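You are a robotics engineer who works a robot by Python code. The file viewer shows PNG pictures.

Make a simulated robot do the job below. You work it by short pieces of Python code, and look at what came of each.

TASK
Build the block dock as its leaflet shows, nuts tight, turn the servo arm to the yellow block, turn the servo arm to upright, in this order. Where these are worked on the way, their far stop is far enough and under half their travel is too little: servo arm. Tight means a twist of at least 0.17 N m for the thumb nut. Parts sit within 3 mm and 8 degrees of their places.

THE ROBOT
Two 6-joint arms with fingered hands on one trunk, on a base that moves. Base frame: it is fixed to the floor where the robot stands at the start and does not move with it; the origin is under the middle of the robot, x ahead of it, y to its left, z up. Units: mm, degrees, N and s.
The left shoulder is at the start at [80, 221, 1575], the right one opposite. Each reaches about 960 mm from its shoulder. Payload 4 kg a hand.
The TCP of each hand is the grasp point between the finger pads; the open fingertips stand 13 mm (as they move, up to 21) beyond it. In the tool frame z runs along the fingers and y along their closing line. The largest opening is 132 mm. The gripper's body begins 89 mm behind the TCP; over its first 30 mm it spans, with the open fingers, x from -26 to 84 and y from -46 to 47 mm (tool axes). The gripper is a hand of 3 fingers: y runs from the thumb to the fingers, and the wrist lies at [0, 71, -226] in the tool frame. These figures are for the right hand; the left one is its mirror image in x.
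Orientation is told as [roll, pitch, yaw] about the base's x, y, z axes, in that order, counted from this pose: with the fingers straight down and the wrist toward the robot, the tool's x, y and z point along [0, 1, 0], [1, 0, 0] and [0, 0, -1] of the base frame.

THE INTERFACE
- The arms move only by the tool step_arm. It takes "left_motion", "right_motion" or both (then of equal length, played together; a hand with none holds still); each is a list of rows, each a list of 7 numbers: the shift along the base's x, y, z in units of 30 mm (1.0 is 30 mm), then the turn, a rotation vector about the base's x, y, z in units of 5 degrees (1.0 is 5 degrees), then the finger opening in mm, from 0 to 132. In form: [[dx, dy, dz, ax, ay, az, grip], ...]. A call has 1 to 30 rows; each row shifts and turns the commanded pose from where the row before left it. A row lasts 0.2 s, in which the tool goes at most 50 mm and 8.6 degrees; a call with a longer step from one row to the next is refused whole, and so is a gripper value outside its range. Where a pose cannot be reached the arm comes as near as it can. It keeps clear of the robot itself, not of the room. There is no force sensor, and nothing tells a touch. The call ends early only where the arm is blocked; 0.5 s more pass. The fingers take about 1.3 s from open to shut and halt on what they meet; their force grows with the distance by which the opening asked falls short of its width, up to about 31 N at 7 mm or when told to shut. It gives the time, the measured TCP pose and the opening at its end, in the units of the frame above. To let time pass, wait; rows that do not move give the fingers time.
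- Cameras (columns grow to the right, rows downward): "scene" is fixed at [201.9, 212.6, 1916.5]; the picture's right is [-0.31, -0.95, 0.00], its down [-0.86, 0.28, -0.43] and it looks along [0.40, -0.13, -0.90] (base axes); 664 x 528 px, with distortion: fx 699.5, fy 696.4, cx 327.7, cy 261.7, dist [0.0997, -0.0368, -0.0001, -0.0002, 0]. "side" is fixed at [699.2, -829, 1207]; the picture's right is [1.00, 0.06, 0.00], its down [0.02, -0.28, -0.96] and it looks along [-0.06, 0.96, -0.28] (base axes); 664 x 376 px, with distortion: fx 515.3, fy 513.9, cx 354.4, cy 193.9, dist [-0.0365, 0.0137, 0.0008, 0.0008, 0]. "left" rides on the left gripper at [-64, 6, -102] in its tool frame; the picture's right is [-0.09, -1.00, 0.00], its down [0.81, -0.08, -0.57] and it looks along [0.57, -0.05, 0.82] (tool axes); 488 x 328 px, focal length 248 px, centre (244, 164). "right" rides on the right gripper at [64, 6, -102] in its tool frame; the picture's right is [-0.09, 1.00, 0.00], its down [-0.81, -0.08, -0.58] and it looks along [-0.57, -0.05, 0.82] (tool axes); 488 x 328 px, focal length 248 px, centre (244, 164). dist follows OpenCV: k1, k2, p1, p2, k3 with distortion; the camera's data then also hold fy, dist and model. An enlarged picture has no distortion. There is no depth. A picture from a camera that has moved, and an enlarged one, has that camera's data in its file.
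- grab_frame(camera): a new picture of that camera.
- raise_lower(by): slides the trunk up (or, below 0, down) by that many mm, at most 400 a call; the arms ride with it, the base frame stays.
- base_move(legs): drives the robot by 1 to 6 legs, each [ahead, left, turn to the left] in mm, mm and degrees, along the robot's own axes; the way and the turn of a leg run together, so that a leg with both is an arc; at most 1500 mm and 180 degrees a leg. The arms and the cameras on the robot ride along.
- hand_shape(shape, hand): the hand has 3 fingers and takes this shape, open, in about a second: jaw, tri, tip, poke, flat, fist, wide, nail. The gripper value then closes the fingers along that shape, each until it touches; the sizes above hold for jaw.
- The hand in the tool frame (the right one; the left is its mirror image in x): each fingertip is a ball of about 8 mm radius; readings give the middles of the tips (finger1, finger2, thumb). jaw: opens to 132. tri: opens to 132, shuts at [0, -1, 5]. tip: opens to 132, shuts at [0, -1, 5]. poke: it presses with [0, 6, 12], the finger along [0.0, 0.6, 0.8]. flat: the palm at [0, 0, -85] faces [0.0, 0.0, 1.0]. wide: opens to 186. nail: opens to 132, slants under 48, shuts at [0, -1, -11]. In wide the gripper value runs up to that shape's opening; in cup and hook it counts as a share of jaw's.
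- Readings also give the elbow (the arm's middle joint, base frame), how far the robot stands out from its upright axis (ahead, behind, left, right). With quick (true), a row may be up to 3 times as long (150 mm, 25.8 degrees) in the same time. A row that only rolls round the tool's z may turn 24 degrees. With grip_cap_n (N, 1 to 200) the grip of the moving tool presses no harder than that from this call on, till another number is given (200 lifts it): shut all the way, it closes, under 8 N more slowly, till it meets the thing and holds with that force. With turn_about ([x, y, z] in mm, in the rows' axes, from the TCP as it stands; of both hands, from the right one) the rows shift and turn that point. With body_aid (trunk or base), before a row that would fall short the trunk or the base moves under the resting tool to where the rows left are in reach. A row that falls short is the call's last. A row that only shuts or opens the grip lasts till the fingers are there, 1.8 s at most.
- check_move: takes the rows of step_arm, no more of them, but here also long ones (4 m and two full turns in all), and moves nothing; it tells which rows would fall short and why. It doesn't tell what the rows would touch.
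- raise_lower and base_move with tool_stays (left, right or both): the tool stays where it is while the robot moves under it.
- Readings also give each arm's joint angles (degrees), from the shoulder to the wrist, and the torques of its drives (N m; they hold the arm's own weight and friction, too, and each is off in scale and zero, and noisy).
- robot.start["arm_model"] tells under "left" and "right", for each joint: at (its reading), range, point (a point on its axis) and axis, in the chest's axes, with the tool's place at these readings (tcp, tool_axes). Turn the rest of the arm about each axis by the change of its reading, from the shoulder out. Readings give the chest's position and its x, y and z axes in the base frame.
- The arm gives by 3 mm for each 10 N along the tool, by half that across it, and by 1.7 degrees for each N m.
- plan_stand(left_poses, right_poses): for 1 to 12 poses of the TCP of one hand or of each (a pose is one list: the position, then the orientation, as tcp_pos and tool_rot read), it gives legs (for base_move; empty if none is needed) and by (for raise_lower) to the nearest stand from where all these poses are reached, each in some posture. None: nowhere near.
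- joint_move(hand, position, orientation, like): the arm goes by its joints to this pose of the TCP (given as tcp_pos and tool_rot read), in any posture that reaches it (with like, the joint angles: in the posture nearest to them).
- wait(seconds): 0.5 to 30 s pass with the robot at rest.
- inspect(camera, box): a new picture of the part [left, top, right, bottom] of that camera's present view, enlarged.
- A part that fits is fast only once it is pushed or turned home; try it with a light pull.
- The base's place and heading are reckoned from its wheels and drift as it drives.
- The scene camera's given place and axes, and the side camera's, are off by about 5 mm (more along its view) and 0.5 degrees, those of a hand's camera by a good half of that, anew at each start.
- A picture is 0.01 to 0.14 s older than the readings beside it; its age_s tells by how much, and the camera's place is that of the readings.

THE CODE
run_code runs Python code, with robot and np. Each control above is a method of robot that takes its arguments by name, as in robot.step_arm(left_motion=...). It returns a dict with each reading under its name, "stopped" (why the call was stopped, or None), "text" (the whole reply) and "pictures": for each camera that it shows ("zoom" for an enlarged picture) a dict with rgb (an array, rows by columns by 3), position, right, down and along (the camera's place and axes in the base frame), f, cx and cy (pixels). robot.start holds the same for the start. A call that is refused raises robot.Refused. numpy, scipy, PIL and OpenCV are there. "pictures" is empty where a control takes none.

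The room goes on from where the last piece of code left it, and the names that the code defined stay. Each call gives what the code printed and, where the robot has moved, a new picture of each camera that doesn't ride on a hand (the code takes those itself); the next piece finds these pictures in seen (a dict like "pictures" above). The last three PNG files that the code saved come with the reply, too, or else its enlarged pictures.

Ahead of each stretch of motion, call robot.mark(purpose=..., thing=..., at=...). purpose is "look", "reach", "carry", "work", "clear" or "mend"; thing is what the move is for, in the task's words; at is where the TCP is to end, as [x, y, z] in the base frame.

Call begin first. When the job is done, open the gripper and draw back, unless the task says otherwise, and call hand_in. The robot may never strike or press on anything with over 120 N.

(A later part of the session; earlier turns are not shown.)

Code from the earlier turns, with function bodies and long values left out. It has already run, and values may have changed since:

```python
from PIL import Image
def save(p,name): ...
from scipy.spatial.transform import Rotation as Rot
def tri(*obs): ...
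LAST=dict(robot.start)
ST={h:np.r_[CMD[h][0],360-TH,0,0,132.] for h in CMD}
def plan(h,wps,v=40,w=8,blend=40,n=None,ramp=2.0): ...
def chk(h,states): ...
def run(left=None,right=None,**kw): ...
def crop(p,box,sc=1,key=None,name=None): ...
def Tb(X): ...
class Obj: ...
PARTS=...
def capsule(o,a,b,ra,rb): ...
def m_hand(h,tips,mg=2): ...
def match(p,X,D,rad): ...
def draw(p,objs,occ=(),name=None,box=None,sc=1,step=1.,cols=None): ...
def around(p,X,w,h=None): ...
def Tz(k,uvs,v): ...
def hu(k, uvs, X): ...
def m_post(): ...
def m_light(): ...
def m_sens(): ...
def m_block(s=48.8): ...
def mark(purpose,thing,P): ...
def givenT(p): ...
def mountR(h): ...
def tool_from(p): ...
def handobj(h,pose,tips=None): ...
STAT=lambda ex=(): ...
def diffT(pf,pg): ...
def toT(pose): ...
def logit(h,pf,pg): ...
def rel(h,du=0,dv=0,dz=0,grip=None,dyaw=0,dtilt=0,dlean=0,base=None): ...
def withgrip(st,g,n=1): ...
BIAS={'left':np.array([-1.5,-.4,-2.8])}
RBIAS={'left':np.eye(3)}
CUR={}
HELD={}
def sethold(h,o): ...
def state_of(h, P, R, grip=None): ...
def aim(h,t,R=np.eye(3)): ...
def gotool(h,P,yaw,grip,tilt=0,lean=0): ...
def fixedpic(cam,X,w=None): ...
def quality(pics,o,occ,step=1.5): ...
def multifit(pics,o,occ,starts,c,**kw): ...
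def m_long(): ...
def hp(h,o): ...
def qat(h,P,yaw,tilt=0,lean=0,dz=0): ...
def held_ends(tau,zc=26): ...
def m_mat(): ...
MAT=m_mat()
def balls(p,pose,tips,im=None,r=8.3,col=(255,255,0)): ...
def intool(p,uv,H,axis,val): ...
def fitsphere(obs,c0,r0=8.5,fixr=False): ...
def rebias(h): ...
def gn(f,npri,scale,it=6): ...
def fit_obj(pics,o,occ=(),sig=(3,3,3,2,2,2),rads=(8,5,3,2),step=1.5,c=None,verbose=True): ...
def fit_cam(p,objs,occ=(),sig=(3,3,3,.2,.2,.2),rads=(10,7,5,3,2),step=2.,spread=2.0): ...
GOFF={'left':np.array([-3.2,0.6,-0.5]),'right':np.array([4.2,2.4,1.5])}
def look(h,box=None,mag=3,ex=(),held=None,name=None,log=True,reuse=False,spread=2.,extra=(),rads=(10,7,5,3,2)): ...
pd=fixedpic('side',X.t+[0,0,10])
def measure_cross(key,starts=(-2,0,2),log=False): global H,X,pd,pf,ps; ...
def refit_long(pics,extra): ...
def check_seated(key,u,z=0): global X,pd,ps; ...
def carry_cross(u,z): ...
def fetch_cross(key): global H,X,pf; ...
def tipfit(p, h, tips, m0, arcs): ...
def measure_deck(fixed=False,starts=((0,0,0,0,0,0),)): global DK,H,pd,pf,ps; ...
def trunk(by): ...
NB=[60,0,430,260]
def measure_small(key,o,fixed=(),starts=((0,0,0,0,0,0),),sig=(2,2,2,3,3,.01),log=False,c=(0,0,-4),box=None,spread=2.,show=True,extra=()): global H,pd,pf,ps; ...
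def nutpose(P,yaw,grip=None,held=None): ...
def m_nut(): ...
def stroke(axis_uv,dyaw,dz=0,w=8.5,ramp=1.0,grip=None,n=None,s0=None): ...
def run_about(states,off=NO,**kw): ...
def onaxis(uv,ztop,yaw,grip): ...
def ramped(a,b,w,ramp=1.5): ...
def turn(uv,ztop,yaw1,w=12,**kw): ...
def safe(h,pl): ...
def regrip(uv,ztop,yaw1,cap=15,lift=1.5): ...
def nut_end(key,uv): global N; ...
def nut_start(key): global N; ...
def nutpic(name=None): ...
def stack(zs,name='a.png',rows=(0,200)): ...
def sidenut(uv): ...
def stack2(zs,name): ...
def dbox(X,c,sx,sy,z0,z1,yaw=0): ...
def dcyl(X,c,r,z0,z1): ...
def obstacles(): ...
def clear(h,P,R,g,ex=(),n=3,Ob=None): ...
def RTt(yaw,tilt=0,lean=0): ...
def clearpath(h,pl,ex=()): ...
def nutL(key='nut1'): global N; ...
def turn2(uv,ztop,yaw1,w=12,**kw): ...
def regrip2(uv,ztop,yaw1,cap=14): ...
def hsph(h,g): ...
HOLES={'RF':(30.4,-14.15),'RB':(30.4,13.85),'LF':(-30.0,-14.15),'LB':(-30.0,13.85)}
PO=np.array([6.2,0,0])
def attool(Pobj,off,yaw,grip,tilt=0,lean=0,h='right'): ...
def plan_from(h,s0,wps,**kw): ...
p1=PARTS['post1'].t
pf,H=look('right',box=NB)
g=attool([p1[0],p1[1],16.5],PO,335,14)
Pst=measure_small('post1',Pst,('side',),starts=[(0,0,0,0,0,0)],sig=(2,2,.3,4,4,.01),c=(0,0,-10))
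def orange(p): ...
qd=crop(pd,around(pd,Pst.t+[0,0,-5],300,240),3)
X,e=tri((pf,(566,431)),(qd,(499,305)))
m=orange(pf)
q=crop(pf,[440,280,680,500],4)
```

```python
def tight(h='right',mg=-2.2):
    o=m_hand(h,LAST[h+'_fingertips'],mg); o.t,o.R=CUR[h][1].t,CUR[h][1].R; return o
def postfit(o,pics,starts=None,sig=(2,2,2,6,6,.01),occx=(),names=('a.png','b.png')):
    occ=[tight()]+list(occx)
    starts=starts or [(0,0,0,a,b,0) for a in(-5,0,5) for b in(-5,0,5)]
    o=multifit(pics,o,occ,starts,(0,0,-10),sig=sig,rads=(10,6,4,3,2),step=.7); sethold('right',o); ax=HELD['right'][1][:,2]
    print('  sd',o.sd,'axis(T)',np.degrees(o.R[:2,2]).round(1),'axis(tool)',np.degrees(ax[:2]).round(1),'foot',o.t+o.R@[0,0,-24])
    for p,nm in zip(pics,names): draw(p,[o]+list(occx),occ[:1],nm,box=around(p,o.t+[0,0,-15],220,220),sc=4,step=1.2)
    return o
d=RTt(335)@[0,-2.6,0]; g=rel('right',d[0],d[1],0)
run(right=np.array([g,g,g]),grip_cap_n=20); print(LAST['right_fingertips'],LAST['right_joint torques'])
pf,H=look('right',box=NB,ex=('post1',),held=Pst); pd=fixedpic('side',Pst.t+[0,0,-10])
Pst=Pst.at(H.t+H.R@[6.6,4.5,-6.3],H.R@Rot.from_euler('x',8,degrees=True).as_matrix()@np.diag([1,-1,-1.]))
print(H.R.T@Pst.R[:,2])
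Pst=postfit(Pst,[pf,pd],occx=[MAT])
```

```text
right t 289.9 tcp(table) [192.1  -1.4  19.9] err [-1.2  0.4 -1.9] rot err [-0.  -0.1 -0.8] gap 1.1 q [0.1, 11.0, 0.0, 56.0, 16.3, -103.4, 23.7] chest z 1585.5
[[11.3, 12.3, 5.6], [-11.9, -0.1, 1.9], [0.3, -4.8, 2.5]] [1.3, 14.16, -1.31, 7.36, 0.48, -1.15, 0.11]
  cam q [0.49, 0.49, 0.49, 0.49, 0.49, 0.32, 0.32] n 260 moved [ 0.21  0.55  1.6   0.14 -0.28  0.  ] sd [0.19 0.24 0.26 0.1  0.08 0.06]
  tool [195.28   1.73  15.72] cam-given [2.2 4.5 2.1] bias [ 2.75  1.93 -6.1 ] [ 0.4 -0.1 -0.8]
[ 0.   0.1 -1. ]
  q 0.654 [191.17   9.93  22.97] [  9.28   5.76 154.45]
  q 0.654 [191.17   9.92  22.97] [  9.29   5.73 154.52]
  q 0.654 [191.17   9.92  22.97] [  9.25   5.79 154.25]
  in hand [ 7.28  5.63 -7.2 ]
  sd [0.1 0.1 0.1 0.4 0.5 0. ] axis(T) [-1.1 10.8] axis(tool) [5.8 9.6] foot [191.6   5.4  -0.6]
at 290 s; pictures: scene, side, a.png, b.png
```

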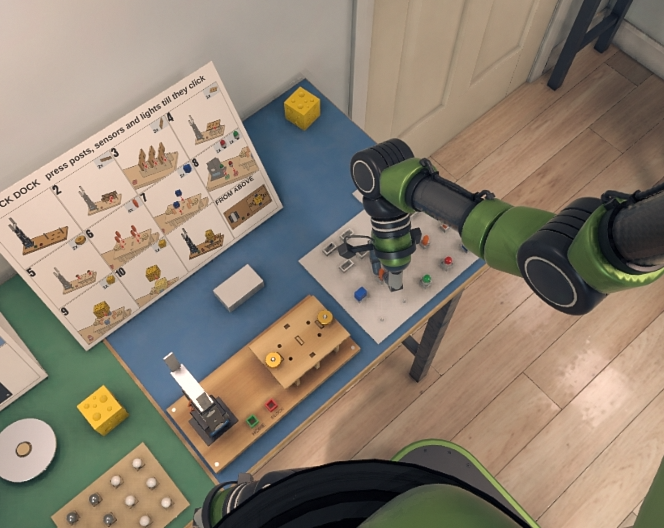

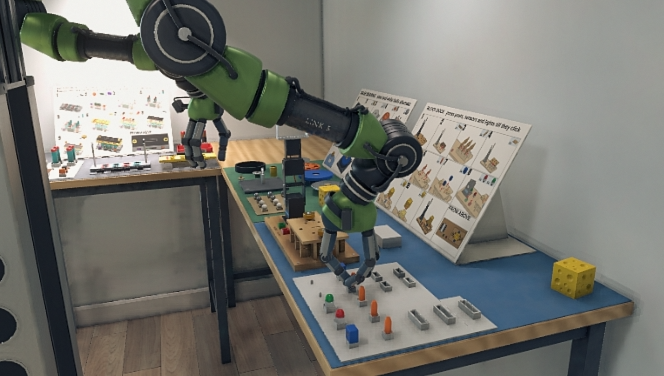

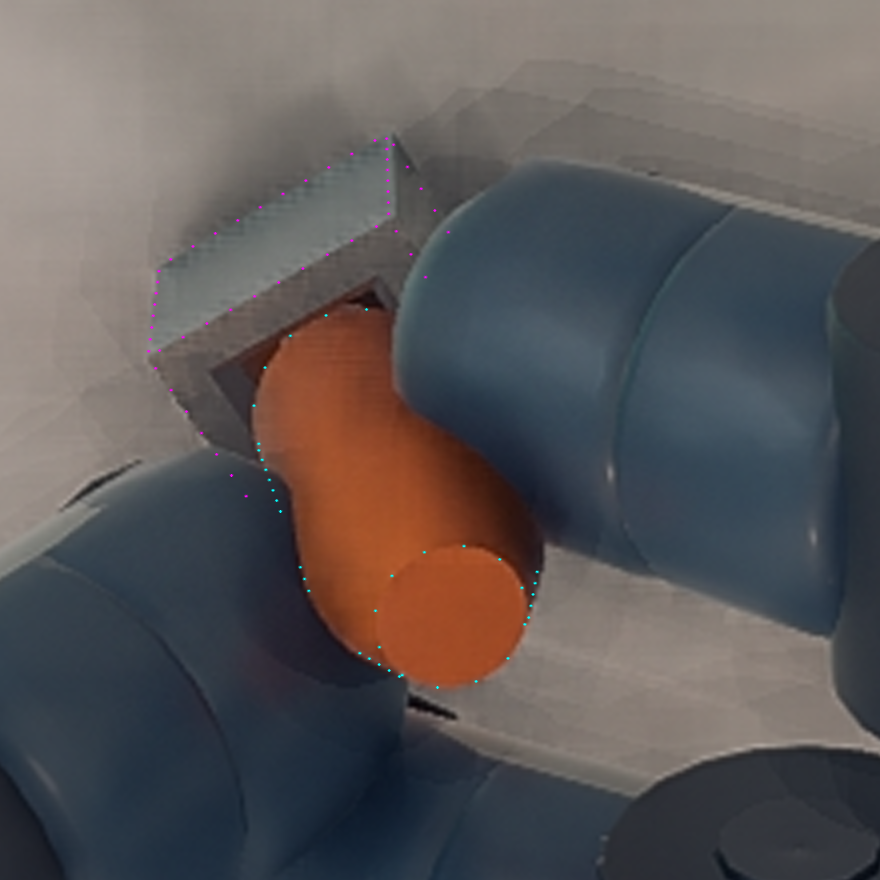

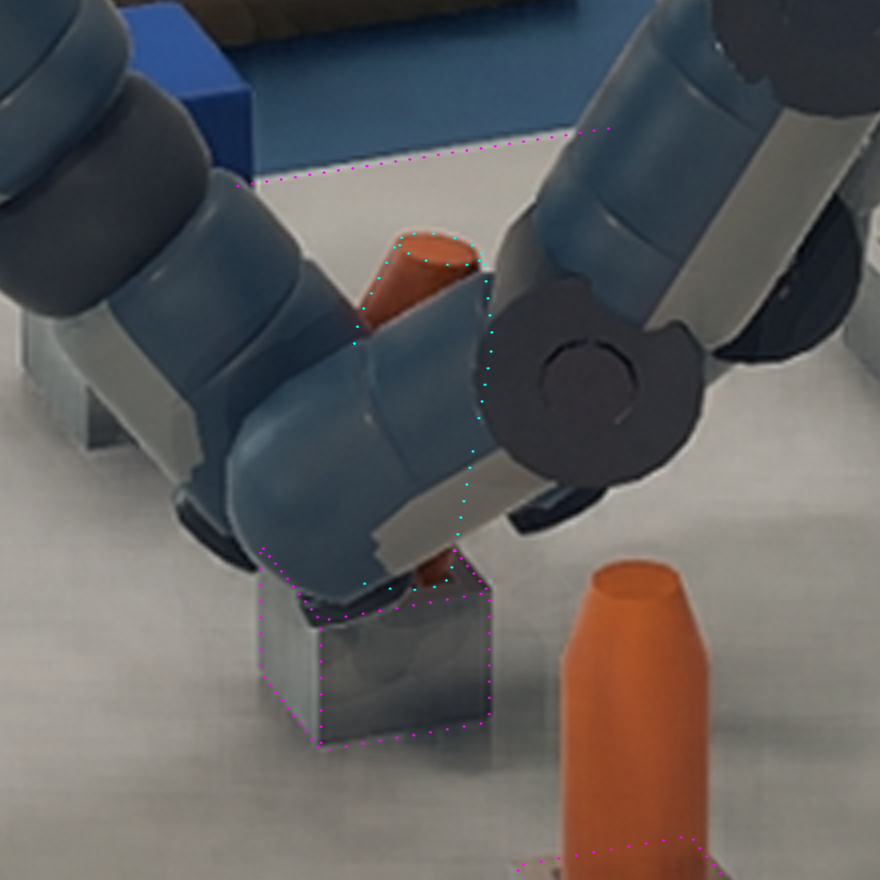

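```python
def m_hand(h,tips,mg=2):
    o=Obj(); mid=np.mean([max(tips[0][1],tips[1][1]),tips[2][1]])
    for t,sg in zip(tips,(1,1,-1)):
        t=np.array(t); g=max(sg*t[1],0)
        dip=t+[0,sg*(13-0.12*g+0.25*max(0,8-g)),-16+0.3*max(0,8-g)]; pip=np.array([t[0],sg*(31+0.55*g),-44]); bs=np.array([t[0],sg*34,-90])
        capsule(o,t+[0,-sg,1],dip,9+mg,10+mg); capsule(o,dip,pip,10+mg,13+mg); capsule(o,pip,bs,13+mg,14+mg)
    o.sbox(-28,28,-48,48,-150,-85); return o
def align(a,b=np.array([0,0,1.])):
    v=np.cross(a,b); s=np.linalg.norm(v); return np.eye(3) if s<1e-9 else Rot.from_rotvec(v/s*np.arctan2(s,a@b)).as_matrix()
def upR(yaw,ax=None,h='right'):
    R0_=RTt(yaw); return align(R0_@(HELD[h][1][:,2] if ax is None else ax))@R0_
def st_of(P,R,yaw,grip,h='right'):
    s=state_of(h,np.array(P,float)-BIAS[h],RBIAS[h].T@R,grip); s[3]+=360*round((yaw-s[3])/360); return s
def upright(top,yaw,grip=0,h='right'):
    R=upR(yaw,h=h); return st_of(np.array(top,float)-R@HELD[h][0],R,yaw,grip,h)
def holecheck(hk,yaws,others,t_in=None,ax=None,gs=((12.3,0,-5),(16,16,-15))):
    Ob=obstacles()
    for k2 in others: v2=HOLES[k2]; Ob[k2]=lambda X,t=(v2[0],v2[1],66):np.minimum(dcyl(X,t,4.85,42,61),dcyl(X,t,3.6,42,66))
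    for yaw in yaws:
        R=upR(yaw,ax); P=np.array([*HOLES[hk],66])-R@(HELD['right'][0] if t_in is None else t_in); res={}
        for g in gs:
            for d,k in clear('right',P,R,g,('board','table'),6,Ob): res[k]=min(res.get(k,99),d)
        s=st_of(P+[0,0,14],R,yaw,0); print('  ',hk,yaw,sorted(res.items(),key=lambda x:x[1])[:4],qat('right',Tb(s[:3]),*s[3:6]))
holecheck('LB',range(350,411,10),[]); holecheck('LF',range(270,331,10),['LB']); holecheck('RF',range(510,561,10),['LB','LF']); holecheck('RB',range(450,511,10),['LB','LF','RF'])
```

```text
LB 350 [('deck', -1.7), ('nut1', 5.5), ('studL', 15.1), ('nut2', 45.2)] [-30.  12.  65.  23. -99.  36.]
   LB 360 [('deck', -1.7), ('nut1', 8.6), ('studL', 17.7), ('nut2', 46.1)] [ -30.   14.   63.   19. -102.   26.]
   LB 370 [('deck', -1.7), ('nut1', 6.8), ('studL', 15.9), ('nut2', 46.9)] [ -30.   15.   62.   15. -104.   17.]
   LB 380 [('deck', -1.7), ('nut1', 5.0), ('studL', 14.1), ('nut2', 45.8)] [ -30.   16.   60.   10. -106.    7.]
   LB 390 [('deck', -1.7), ('nut1', 3.2), ('studL', 12.3), ('nut2', 40.1)] [ -31.   17.   58.    5. -106.   -2.]
   LB 400 [('deck', -1.7), ('nut1', 1.5), ('studL', 10.6), ('nut2', 34.9)] [ -32.   18.   57.    0. -106.  -12.]
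   LB 410 [('deck', -1.7), ('nut1', -0.1), ('studL', 9.0), ('nut2', 30.8)] [ -32.   19.   56.   -5. -106.  -21.]
   LF 270 [('deck', -1.7), ('nut1', -1.4), ('studL', 8.2), ('LB', 10.7)] [-36.   2.  79.  25. -61. 114.]
   LF 280 [('deck', -1.7), ('nut1', 2.4), ('LB', 9.0), ('studL', 12.0)] [-35.   2.  79.  28. -65. 103.]
   LF 290 [('deck', -1.7), ('nut1', 5.6), ('LB', 7.4), ('studL', 15.3)] [-34.   2.  78.  31. -71.  93.]
   LF 300 [('deck', -1.7), ('LB', 5.3), ('nut1', 8.0), ('studL', 17.7)] [-33.   3.  77.  32. -76.  83.]
   LF 310 [('deck', -1.7), ('LB', 2.9), ('nut1', 6.2), ('studL', 15.9)] [-33.   4.  76.  32. -81.  74.]
   LF 320 [('deck', -1.7), ('LB', 0.7), ('nut1', 4.4), ('studL', 14.1)] [-32.   5.  75.  31. -87.  65.]
   LF 330 [('deck', -1.7), ('LB', -1.4), ('nut1', 2.6), ('studL', 12.3)] [-32.   6.  74.  29. -91.  56.]
   RF 510 [('deck', -1.7), ('nut2', -1.6), ('studR', 7.6), ('LF', 20.8)] [ -35.    5.   75.  -31.  -73. -111.]
   RF 520 [('deck', -1.7), ('nut2', 2.2), ('studR', 11.4), ('LF', 23.6)] [ -36.    4.   76.  -29.  -68. -120.]
   RF 530 [('deck', -1.7), ('nut2', 5.6), ('studR', 14.8), ('LF', 26.1)] [ -36.    3.   78.  -27.  -64. -129.]
   RF 540 [('deck', -1.7), ('nut2', 8.4), ('studR', 17.6), ('LF', 27.2)] [ -36.    1.   79.  -24.  -60. -139.]
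   RF 550 [('deck', -1.7), ('nut2', 6.6), ('studR', 15.8), ('LF', 28.5)] [ -36.    0.   80.  -20.  -56. -150.]
   RF 560 [('deck', -1.7), ('nut2', 4.8), ('studR', 14.0), ('LB', 25.8)] [ -35.   -1.   81.  -14.  -53. -163.]
   RB 450 [('deck', -1.7), ('nut2', -1.1), ('studR', 8.1), ('RF', 10.7)] [-29.  14.  63. -24. -97. -63.]
   RB 460 [('deck', -1.7), ('nut2', 2.7), ('RF', 9.0), ('studR', 11.9)] [-30.  13.  64. -27. -93. -71.]
   RB 470 [('deck', -1.7), ('nut2', 5.9), ('RF', 7.4), ('studR', 15.1)] [-31.  13.  65. -29. -89. -79.]
   RB 480 [('deck', -1.7), ('RF', 5.3), ('nut2', 8.1), ('studR', 17.3)] [-32.  12.  66. -30. -85. -87.]
   RB 490 [('deck', -1.7), ('RF', 2.9), ('nut2', 6.3), ('studR', 15.5)] [-32.  11.  67. -31. -80. -95.]
   RB 500 [('deck', -1.7), ('RF', 0.7), ('nut2', 4.5), ('studR', 13.7)] [ -33.   10.   69.  -31.  -76. -104.]
   RB 510 [('deck', -1.7), ('RF', -1.4), ('nut2', 2.7), ('studR', 11.9)] [ -33.    9.   70.  -31.  -71. -112.]
at 290 s; pictures: none, as the robot has not moved
```

```python
AXP=np.array([0.10,0.165,-0.981]); AXP/=np.linalg.norm(AXP); TIP=np.array([6.9,4.0,-4.2])
def pickstate(top,yaw,grip,dz=0):
    R=upR(yaw,AXP); return st_of(np.array(top,float)+[0,0,dz]-R@TIP,R,yaw,grip)
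BIAS['right']=np.array([2.8,1.3,-5.8])
o=ST['right'].copy(); o[6]=22; g=pickstate(p1,335,20); print(g-ST['right'])
pl=np.vstack([o,plan_from('right',o,[g],w=5)]); mark('mend','post',g[:3]); run(right=pl)
GOFF['right']=np.array([1.8,4.4,1.3]); pf,H=look('right',box=NB,name='c.png'); print(H.R.T@(p1-H.t), LAST['right_fingertips'])
```

```text
[-1.6 -0.9  0.6  1.2  5.6 -9.2 20. ]
right t 292.6 tcp(table) [192.9  -4.4  22.7] err [-2.3 -0.2  0.3] rot err [ 0.1  0.1 -0.6] gap 20.1 q [1.0, 2.3, 0.0, 68.6, 16.3, -97.8, 19.6] chest z 1585.5
  cam q [0.64, 0.64, 0.64, 0.64, 0.64, 0.64, 0.23] n 318 moved [-0.71 -1.36  0.29  0.12 -0.25  0.08] sd [0.19 0.18 0.17 0.08 0.08 0.04]
  tool [195.75  -2.35  17.56] cam-given [1.1 3.  1.6] bias [ 3.   -0.28 -4.88] [ 0.3  0.1 -0.5]
[ 7.6  5.2 -3. ] [[11.8, 18.4, 5.7], [-12.4, 17.8, 5.6], [-0.5, -18.5, 4.3]]
at 293 s; pictures: scene, side, c.png
```

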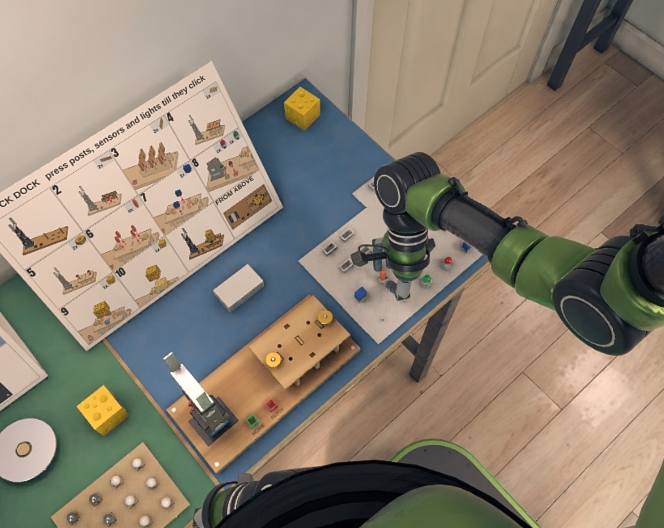

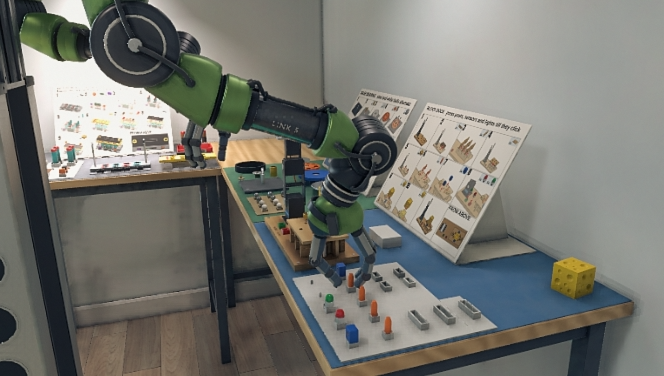

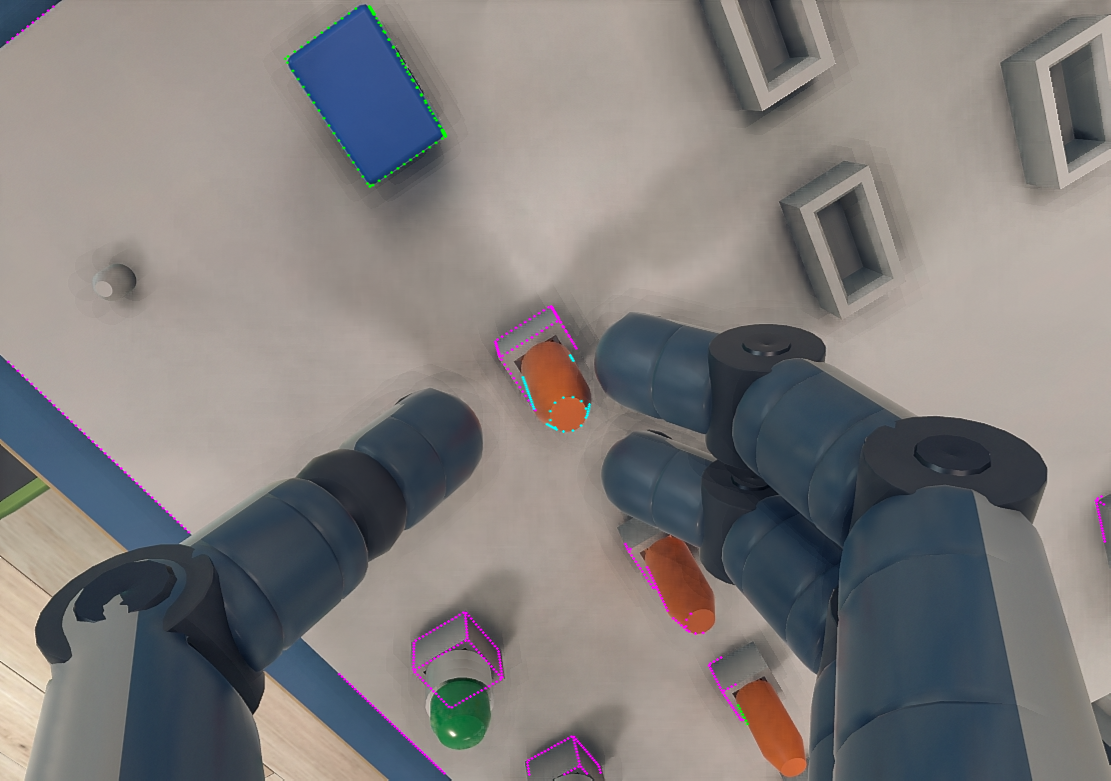

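```python
TIP=np.array([7.0,4.6,-4.5])
g=pickstate(p1,335,16); mark('reach','post',g[:3])
run(right=withgrip(np.array([g]),0),grip_cap_n=20); print(LAST['right_fingertips'],LAST['right_joint torques'])
def postlook(key,occx=(),fixed='side',**kw):
    global pf,H,pd,Pst
    pf,H=look('right',box=NB,ex=(key,),held=Pst); Pst=hp('right',Pst); pics=[pf]
    if fixed: pd=fixedpic(fixed,Pst.t+[0,0,-15]); pics.append(pd)
    Pst=postfit(Pst,pics,occx=occx,**kw)
HELD['right']=(np.array([7.0,5.2,-4.5]),align(np.array([0,0,-1.]),AXP)@np.diag([1,-1,-1.]))
postlook('post1',[MAT])
```

```text
right t 294.2 tcp(table) [193.1  -3.6  21.3] err [-2.6 -0.8  0.2] rot err [ 0.2  0.2 -0.9] gap 2.8 q [1.0, 2.6, 0.0, 67.9, 16.6, -97.3, 20.0] chest z 1585.5
[[11.5, 10.8, 4.8], [-12.3, 0.3, 3.1], [0.5, -5.9, 1.6]] [1.59, 13.92, -1.24, 7.69, 0.3, -0.43, 0.03]
  cam q [0.58, 0.57, 0.57, 0.57, 0.48, 0.33, 0.18] n 213 moved [-1.06 -2.99 -0.44  0.31 -0.27  0.08] sd [0.21 0.24 0.21 0.1  0.09 0.06]
  tool [195.69  -0.75  16.19] cam-given [0.7 1.4 0.9] bias [ 3.31  0.25 -4.94] [ 0.2  0.1 -0.8]
  q 0.783 [192.62   5.77  23.85] [  2.71  -0.12 154.66]
  q 0.663 [192.69   5.77  23.79] [  3.34  -2.62 154.74]
  q 0.635 [192.53   5.66  23.87] [ -0.33  -1.03 154.67]
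  in hand [ 6.27  5.73 -6.2 ]
  sd [0.1 0.1 0.1 0.4 0.5 0. ] axis(T) [1.3 2.4] axis(tool) [ 5.6 12.1] foot [192.1   4.8  -0.1]
at 294 s; pictures: scene, side, a.png, b.png
```

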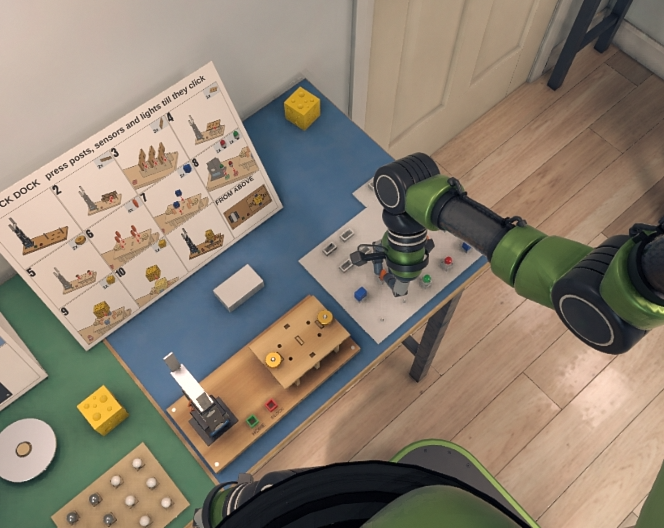

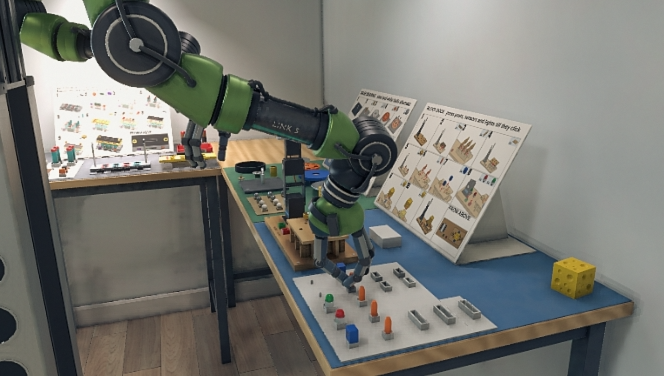

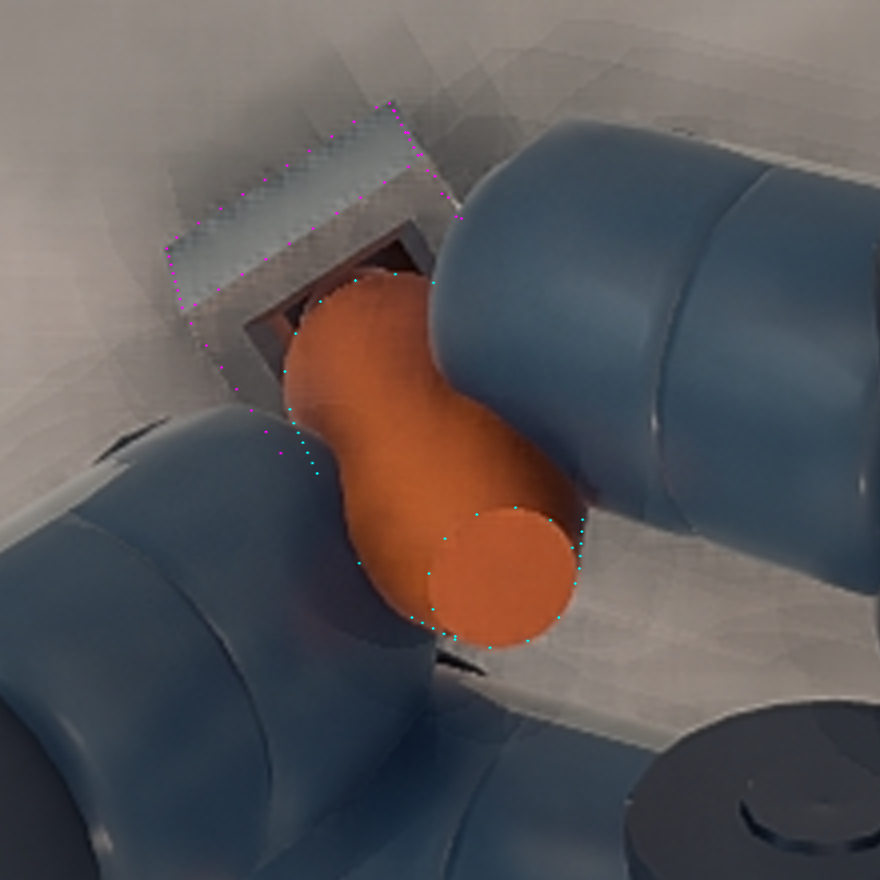

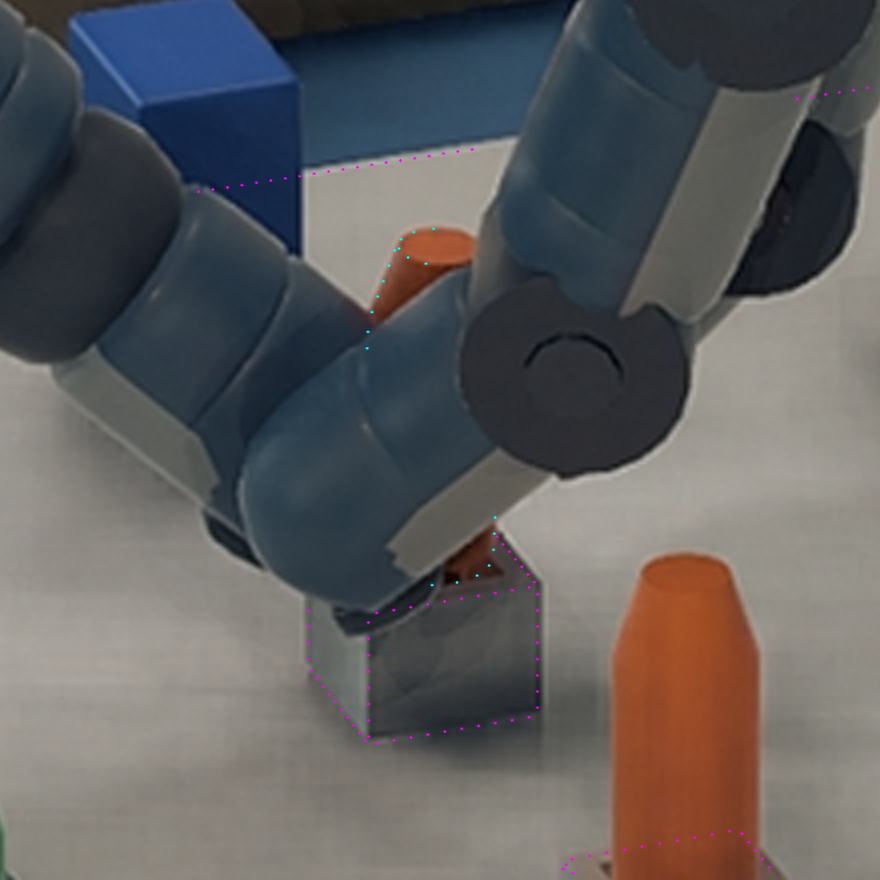

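```python
w1=rel('right',0,0,50); hv=HOLES['LB']; BIAS['right']=np.array([2.6,0.0,-5.2])
w2=upright([110,10,100],345); w3=upright([hv[0],hv[1],100],368); w4=upright([hv[0],hv[1],79],368)
pl=plan('right',[w1,w2,w3,w4],v=34,blend=[22,40,15]); chk('right',pl); safe('right',pl)
pl_=pl.copy(); pl_[:,6]=4; clearpath('right',pl_,('table','post1'))
mark('carry','post',w4[:3]); run(right=pl); print(LAST['right_fingertips'])
GOFF['right']=np.array([1,2,1.0]); postlook('post1',[PARTS['deck']])
```

```text
right 11 rows; qmin [ -31.   -0.    0.   65.   15. -108.   20.] qmax [  1.  13.   0.  83.  17. -99.  26.] maxstep 6.0
  clear [('nut1', (11.2, 10)), ('deck', (12.5, 10)), ('studL', (16.8, 10)), ('studR', (17.5, 6)), ('post2', (18.4, 0))]
right t 297.1 tcp(table) [-26.    7.8  77.1] err [-2.6 -0.4  0.8] rot err [ 0.1  0.1 -0.6] gap 2.2 q [-31.0, 12.1, 0.0, 66.1, 15.1, -102.6, 20.4] chest z 1585.5
[[11.5, 10.8, 4.8], [-12.3, -1.0, 2.0], [-0.1, -6.8, 1.9]]
  cam q [0.65, 0.64, 0.64, 0.64, 0.64, 0.64, 0.64] n 533 moved [ 0.58 -1.5  -0.02  0.57 -0.02  0.11] sd [0.19 0.19 0.16 0.06 0.07 0.05]
  tool [-22.9   10.26  72.13] cam-given [1.6 0.5 1. ] bias [ 3.59 -0.18 -4.22] [ 0.5  0.2 -0.3]
  q 0.645 [-28.7   13.    79.21] [  -2.52   -0.04 -171.73]
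  q 0.643 [-28.7   12.99  79.22] [  -2.45    0.13 -171.57]
  q 0.642 [-28.7   12.99  79.2 ] [  -2.57   -0.04 -171.82]
  in hand [ 5.97  4.95 -5.59]
  sd [0.1 0.1 0.1 0.4 0.6 0. ] axis(T) [ 0.4 -2.5] axis(tool) [5.7 9.8] foot [-28.9  14.   55.2]
at 297 s; pictures: scene, side, a.png, b.png
```

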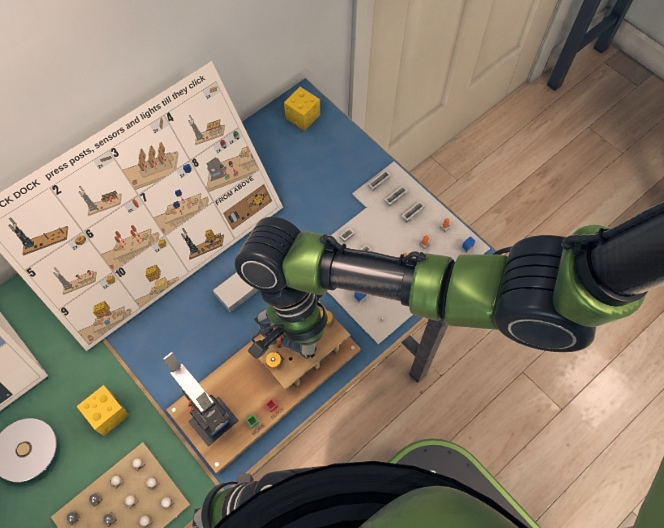

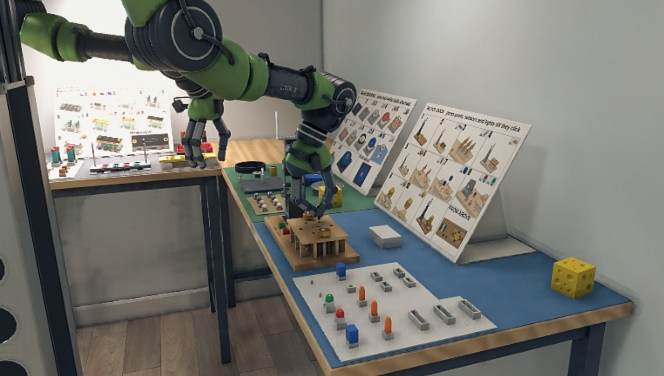

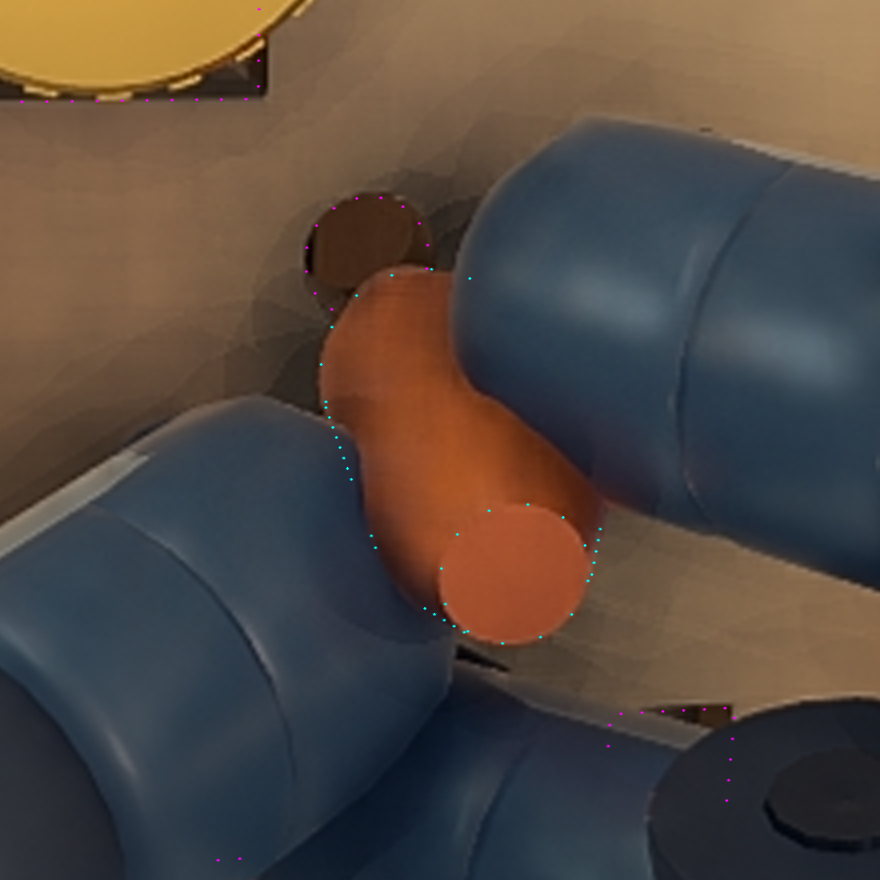

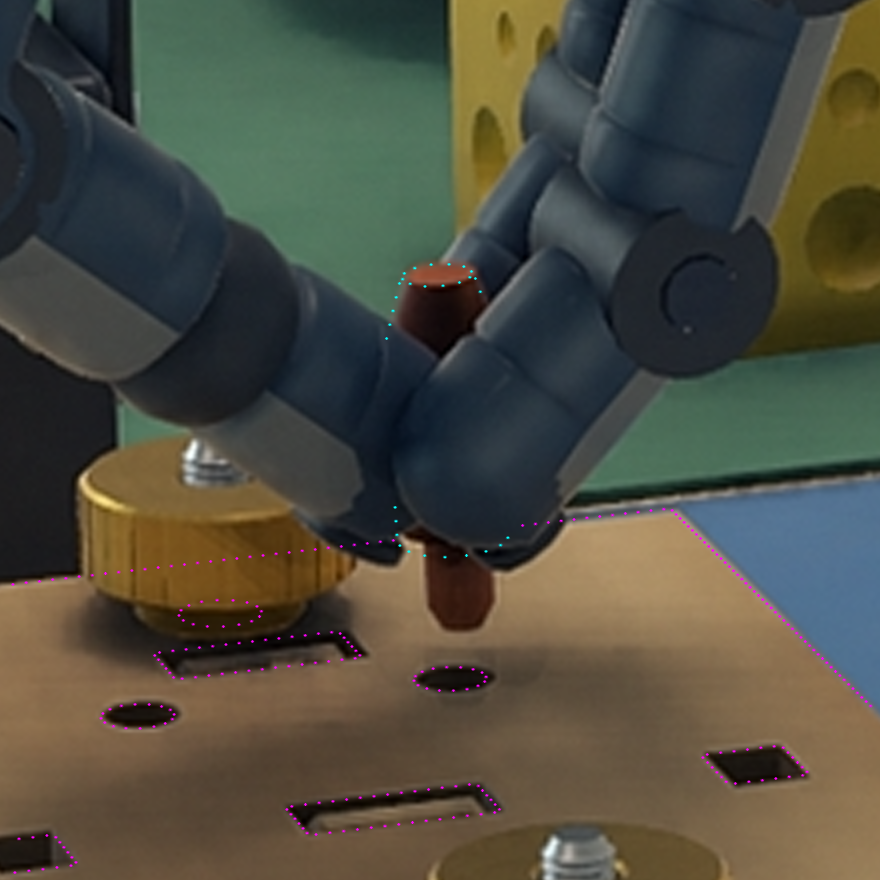

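```python
def m_post(): return Obj().cone(0,0,-24,-6.2,4.85,4.85).cone(0,0,-6.2,0,4.85,3.1).circ(0,0,0,3.1,16).circ(0,0,-24,4.85).cone(0,0,-29.6,-24,2.95,2.95).cone(0,0,-31.6,-29.6,2.0,2.95).circ(0,0,-31.6,2.0,12)
Pst=m_post().at(Pst.t,Pst.R)
Pst=postfit(Pst,[pf,pd],occx=[PARTS['deck']],starts=[(0,0,0,0,0,0),(0,0,.5,0,0,0),(0,0,-.5,0,0,0)])
def holefit(uv,pics,r=3.3,occ=()):
    o=Obj().circ(0,0,0,r,24).at(np.array([*uv,42.]),np.eye(3)); fit_obj(pics,o,list(occ),sig=(1,1,.05,.01,.01,.01),rads=(4,3,2),step=.6); return o
for k in('LB','LF'): hh=holefit(HOLES[k],[pf,pd],occ=[tight(mg=0),Pst]); hh=holefit(HOLES[k],[pf],occ=[tight(mg=0),Pst])
print(Pst.t+Pst.R@[0,0,-31.6])
```

```text
q 0.659 [-28.65  13.    79.04] [  -3.15   -0.29 -171.73]
  q 0.655 [-28.64  13.    79.02] [  -3.31   -0.52 -171.73]
  q 0.655 [-28.64  13.    79.02] [  -3.31   -0.52 -171.73]
  in hand [ 5.91  4.91 -5.43]
  sd [0.1 0.1 0.2 0.4 0.7 0. ] axis(T) [ 0.7 -3.1] axis(tool) [5.4 9.2] foot [-29.   14.3  55.1]
  fit: t [-30.03  13.93  42.  ] rot [ 0. -0. -0.] n [14, 24] med 0.27 sd [0.16 0.16 0.09 0.02 0.02 0.02]
  fit: t [-30.05  13.87  42.  ] rot [-0. -0. -0.] n [14] med 0.08 sd [0.17 0.16 0.1  0.02 0.02 0.02]
  fit: t [-30.12 -14.1   42.02] rot [ 0. -0. -0.] n [24, 24] med 0.22 sd [0.12 0.11 0.09 0.02 0.02 0.02]
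  fit: t [-30.11 -14.12  42.  ] rot [-0. -0. -0.] n [24] med 0.23 sd [0.12 0.12 0.1  0.02 0.02 0.02]
[-29.1  14.7  47.5]
at 297 s; pictures: a.png, b.png
```

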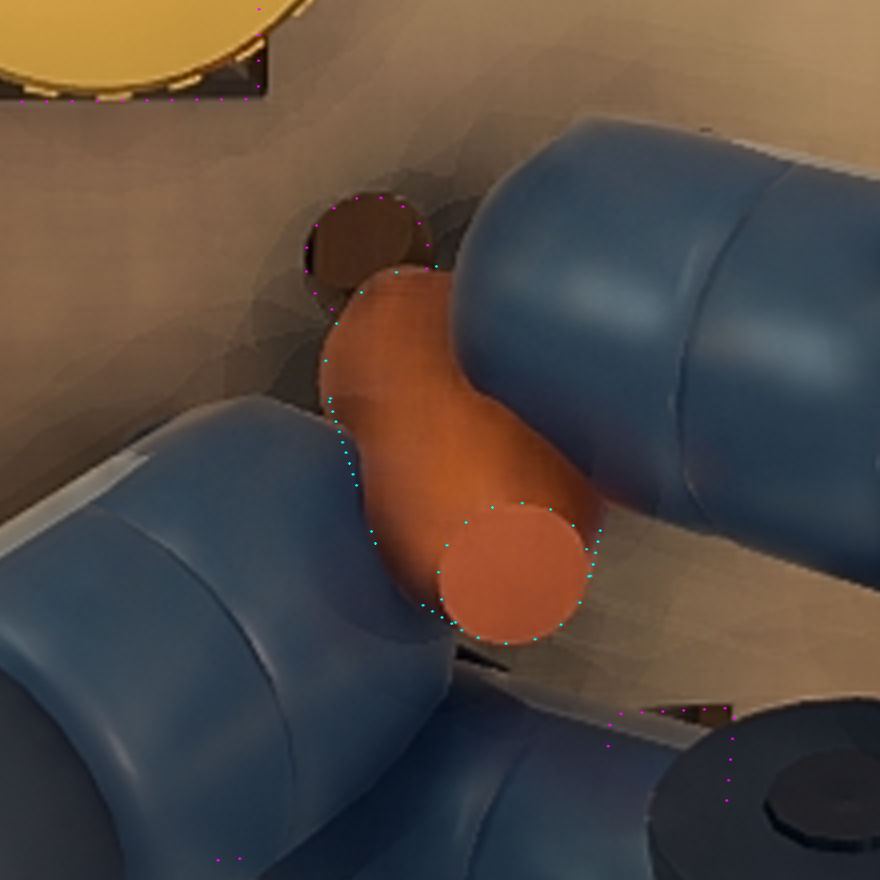

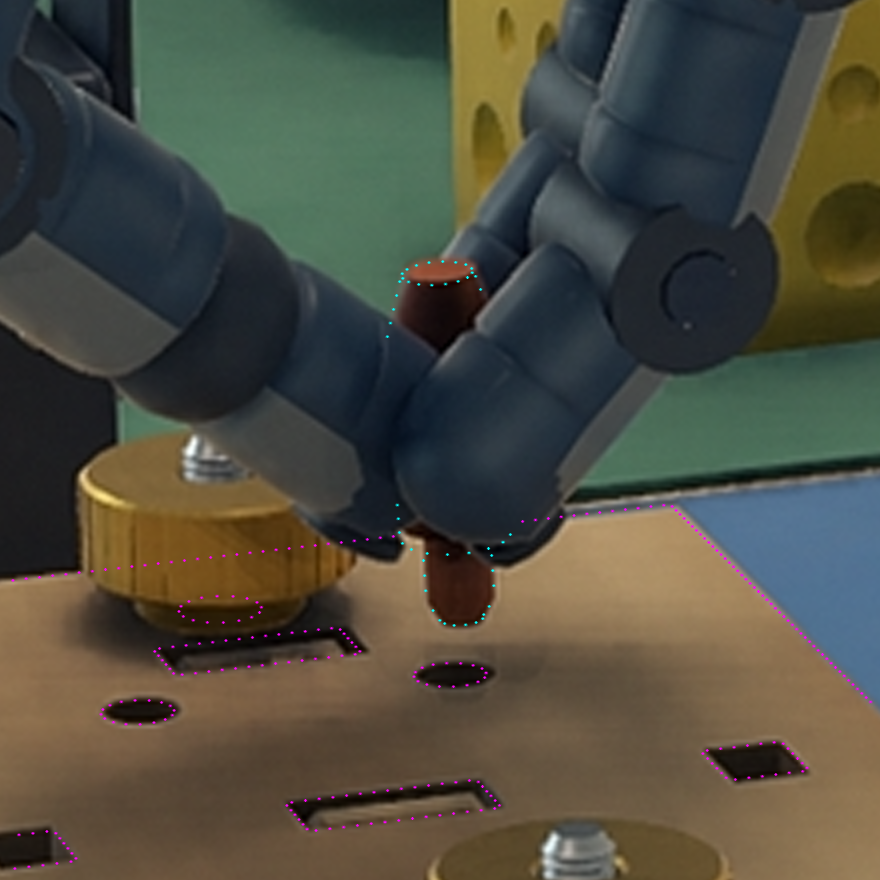

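```python
g=upright([hv[0]-0.05,hv[1]+0.1,74.8],368); print(g-ST['right']); mark('carry','post',g[:3])
run(right=plan('right',[g],v=3,w=2))
GOFF['right']=np.array([1.5,0.5,1.0]); postlook('post1',[PARTS['deck']],starts=[(0,0,0,0,0,0),(0,0,1,0,0,0),(0,0,-1,0,0,0)]); print(Pst.t+Pst.R@[0,0,-31.6],LAST['right_joint torques'])
```

```text
[-0.   1.4 -4.  -0.7 -0.3  3.2  0. ]
right t 298.3 tcp(table) [-27.5   9.3  72.4] err [-1.7 -0.4  0.1] rot err [ 0.   0.1 -0.7] gap 2.4 q [-30.7, 14.8, 0.0, 61.4, 16.1, -103.6, 20.5] chest z 1586.2
  cam q [0.61, 0.61, 0.6, 0.6, 0.6, 0.59, 0.35] n 520 moved [-0.8  -0.38 -0.55  0.63 -0.05  0.03] sd [0.19 0.19 0.17 0.06 0.08 0.04]
  tool [-24.13  10.74  67.98] cam-given [0.7 0.1 0.5] bias [ 3.69 -0.25 -4.36] [ 0.5  0.2 -0.5]
  q 0.656 [-29.56  13.26  74.97] [  -1.29   -0.83 -172.28]
  q 0.655 [-29.56  13.26  74.97] [  -1.29   -0.83 -172.28]
  q 0.594 [-28.82  13.53  73.45] [  -0.96   -1.52 -172.29]
  in hand [ 5.65  4.28 -5.87]
  sd [0.1 0.1 0.2 0.4 0.6 0. ] axis(T) [ 1.  -1.2] axis(tool) [4.6 8. ] foot [-30.   13.7  51. ]
[-30.1  13.9  43.4] [1.82, 21.31, -0.52, 7.48, 0.37, -0.57, -0.08]
at 298 s; pictures: scene, side, a.png, b.png
```

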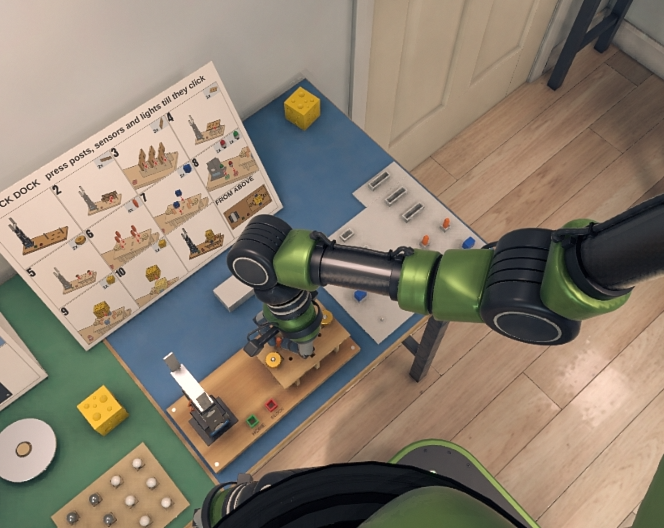

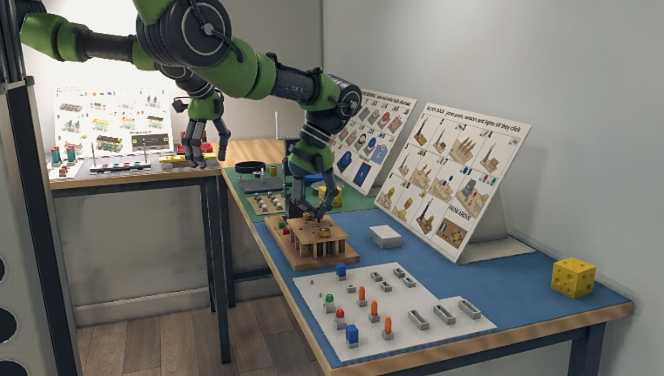

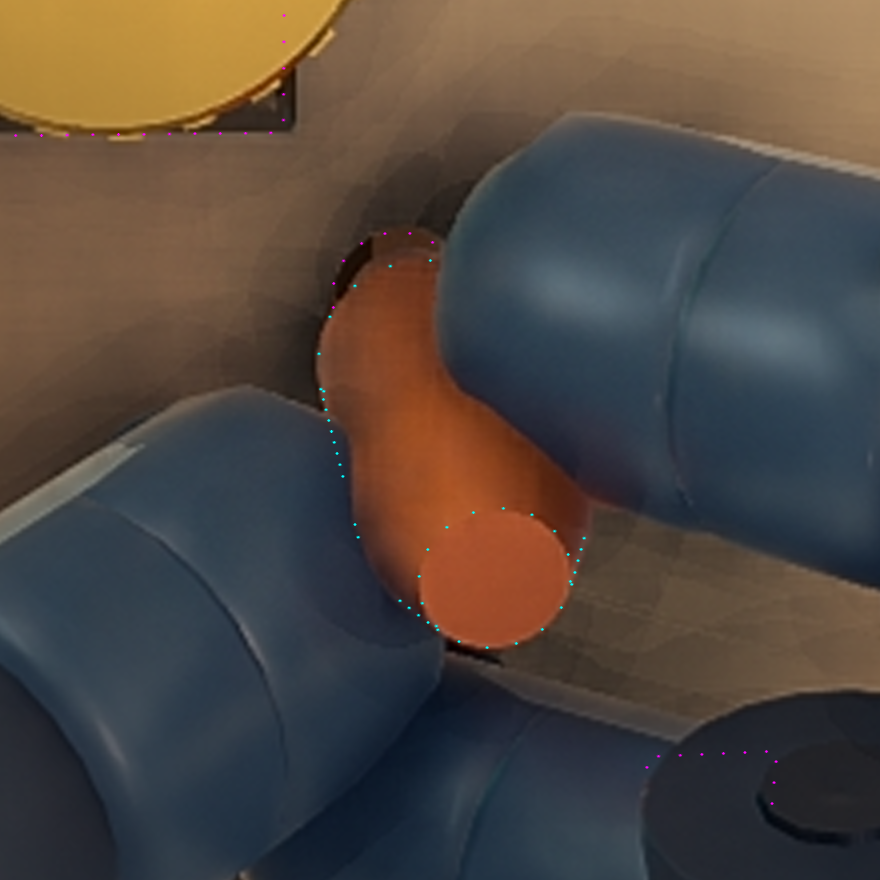

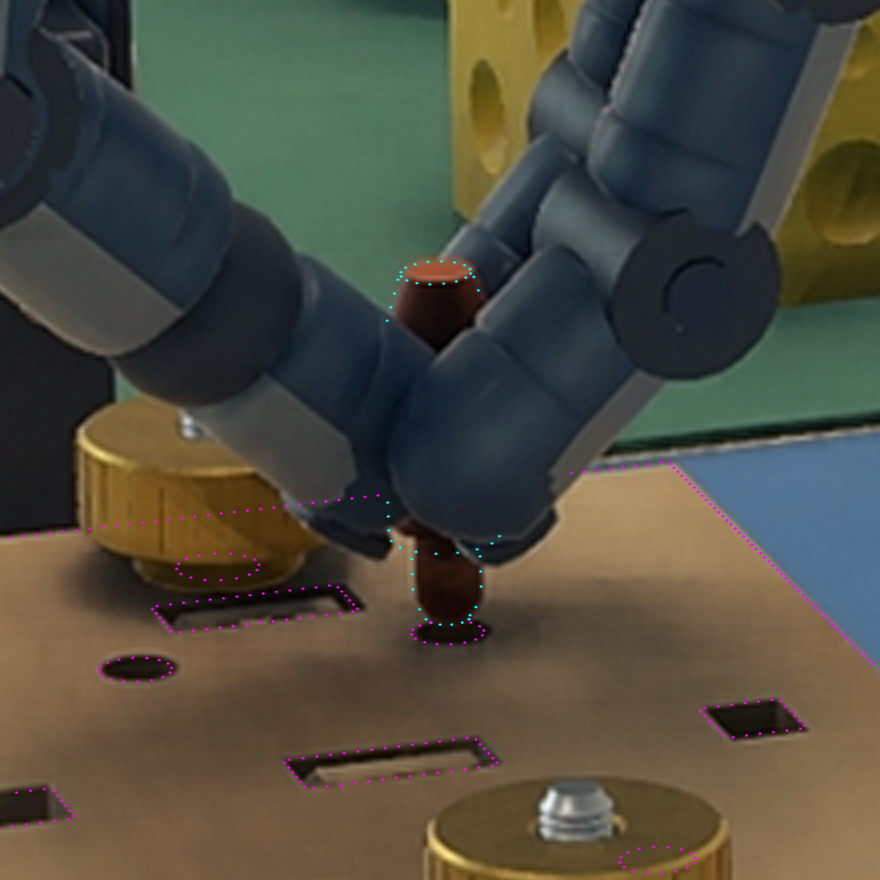

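```python
tq0=np.array(LAST['right_joint torques'])
g=rel('right',-0.2,0.25,-11.5); mark('work','post',g[:3])
run(right=plan('right',[g],v=3,ramp=1)); print(LAST['right_fingertips'],np.array(LAST['right_joint torques'])-tq0)
postlook('post1',[PARTS['deck']],starts=[(0,0,z,0,0,0) for z in(0,1,2,3)])
```

```text
right t 299.4 tcp(table) [-28.4   9.9  63.3] err [-1.3  0.4  2.5] rot err [-0.   0.2 -0.7] gap 2.6 q [-30.7, 15.7, 0.0, 58.4, 16.0, -101.6, 19.9] chest z 1586.3
[[12.5, 9.9, 3.8], [-12.3, -1.0, 2.0], [-0.1, -6.8, 1.9]] [-1.2 -3.1 -0.3 -0.2 -0.1  0.8  0.1]
  cam q [0.61, 0.54, 0.41, 0.35, 0.35, 0.34, 0.28] n 499 moved [0.2  1.08 0.23 0.6  0.04 0.29] sd [0.18 0.18 0.16 0.06 0.08 0.05]
  tool [-24.26  11.41  58.99] cam-given [1.7 1.6 1.2] bias [ 3.76  0.17 -1.84] [ 0.5  0.3 -0.2]
  q 0.657 [-29.71  14.07  66.24] [  -0.45   -0.38 -172.09]
  q 0.656 [-29.72  14.07  66.24] [  -0.46   -0.38 -172.1 ]
  q 0.655 [-29.72  14.06  66.24] [  -0.45   -0.38 -172.09]
  in hand [ 5.67  4.47 -6.09]
  sd [0.1 0.1 0.2 0.4 0.6 0. ] axis(T) [ 0.4 -0.4] axis(tool) [5.1 8.8] foot [-29.9  14.2  42.2]
at 299 s; pictures: scene, side, a.png, b.png
```

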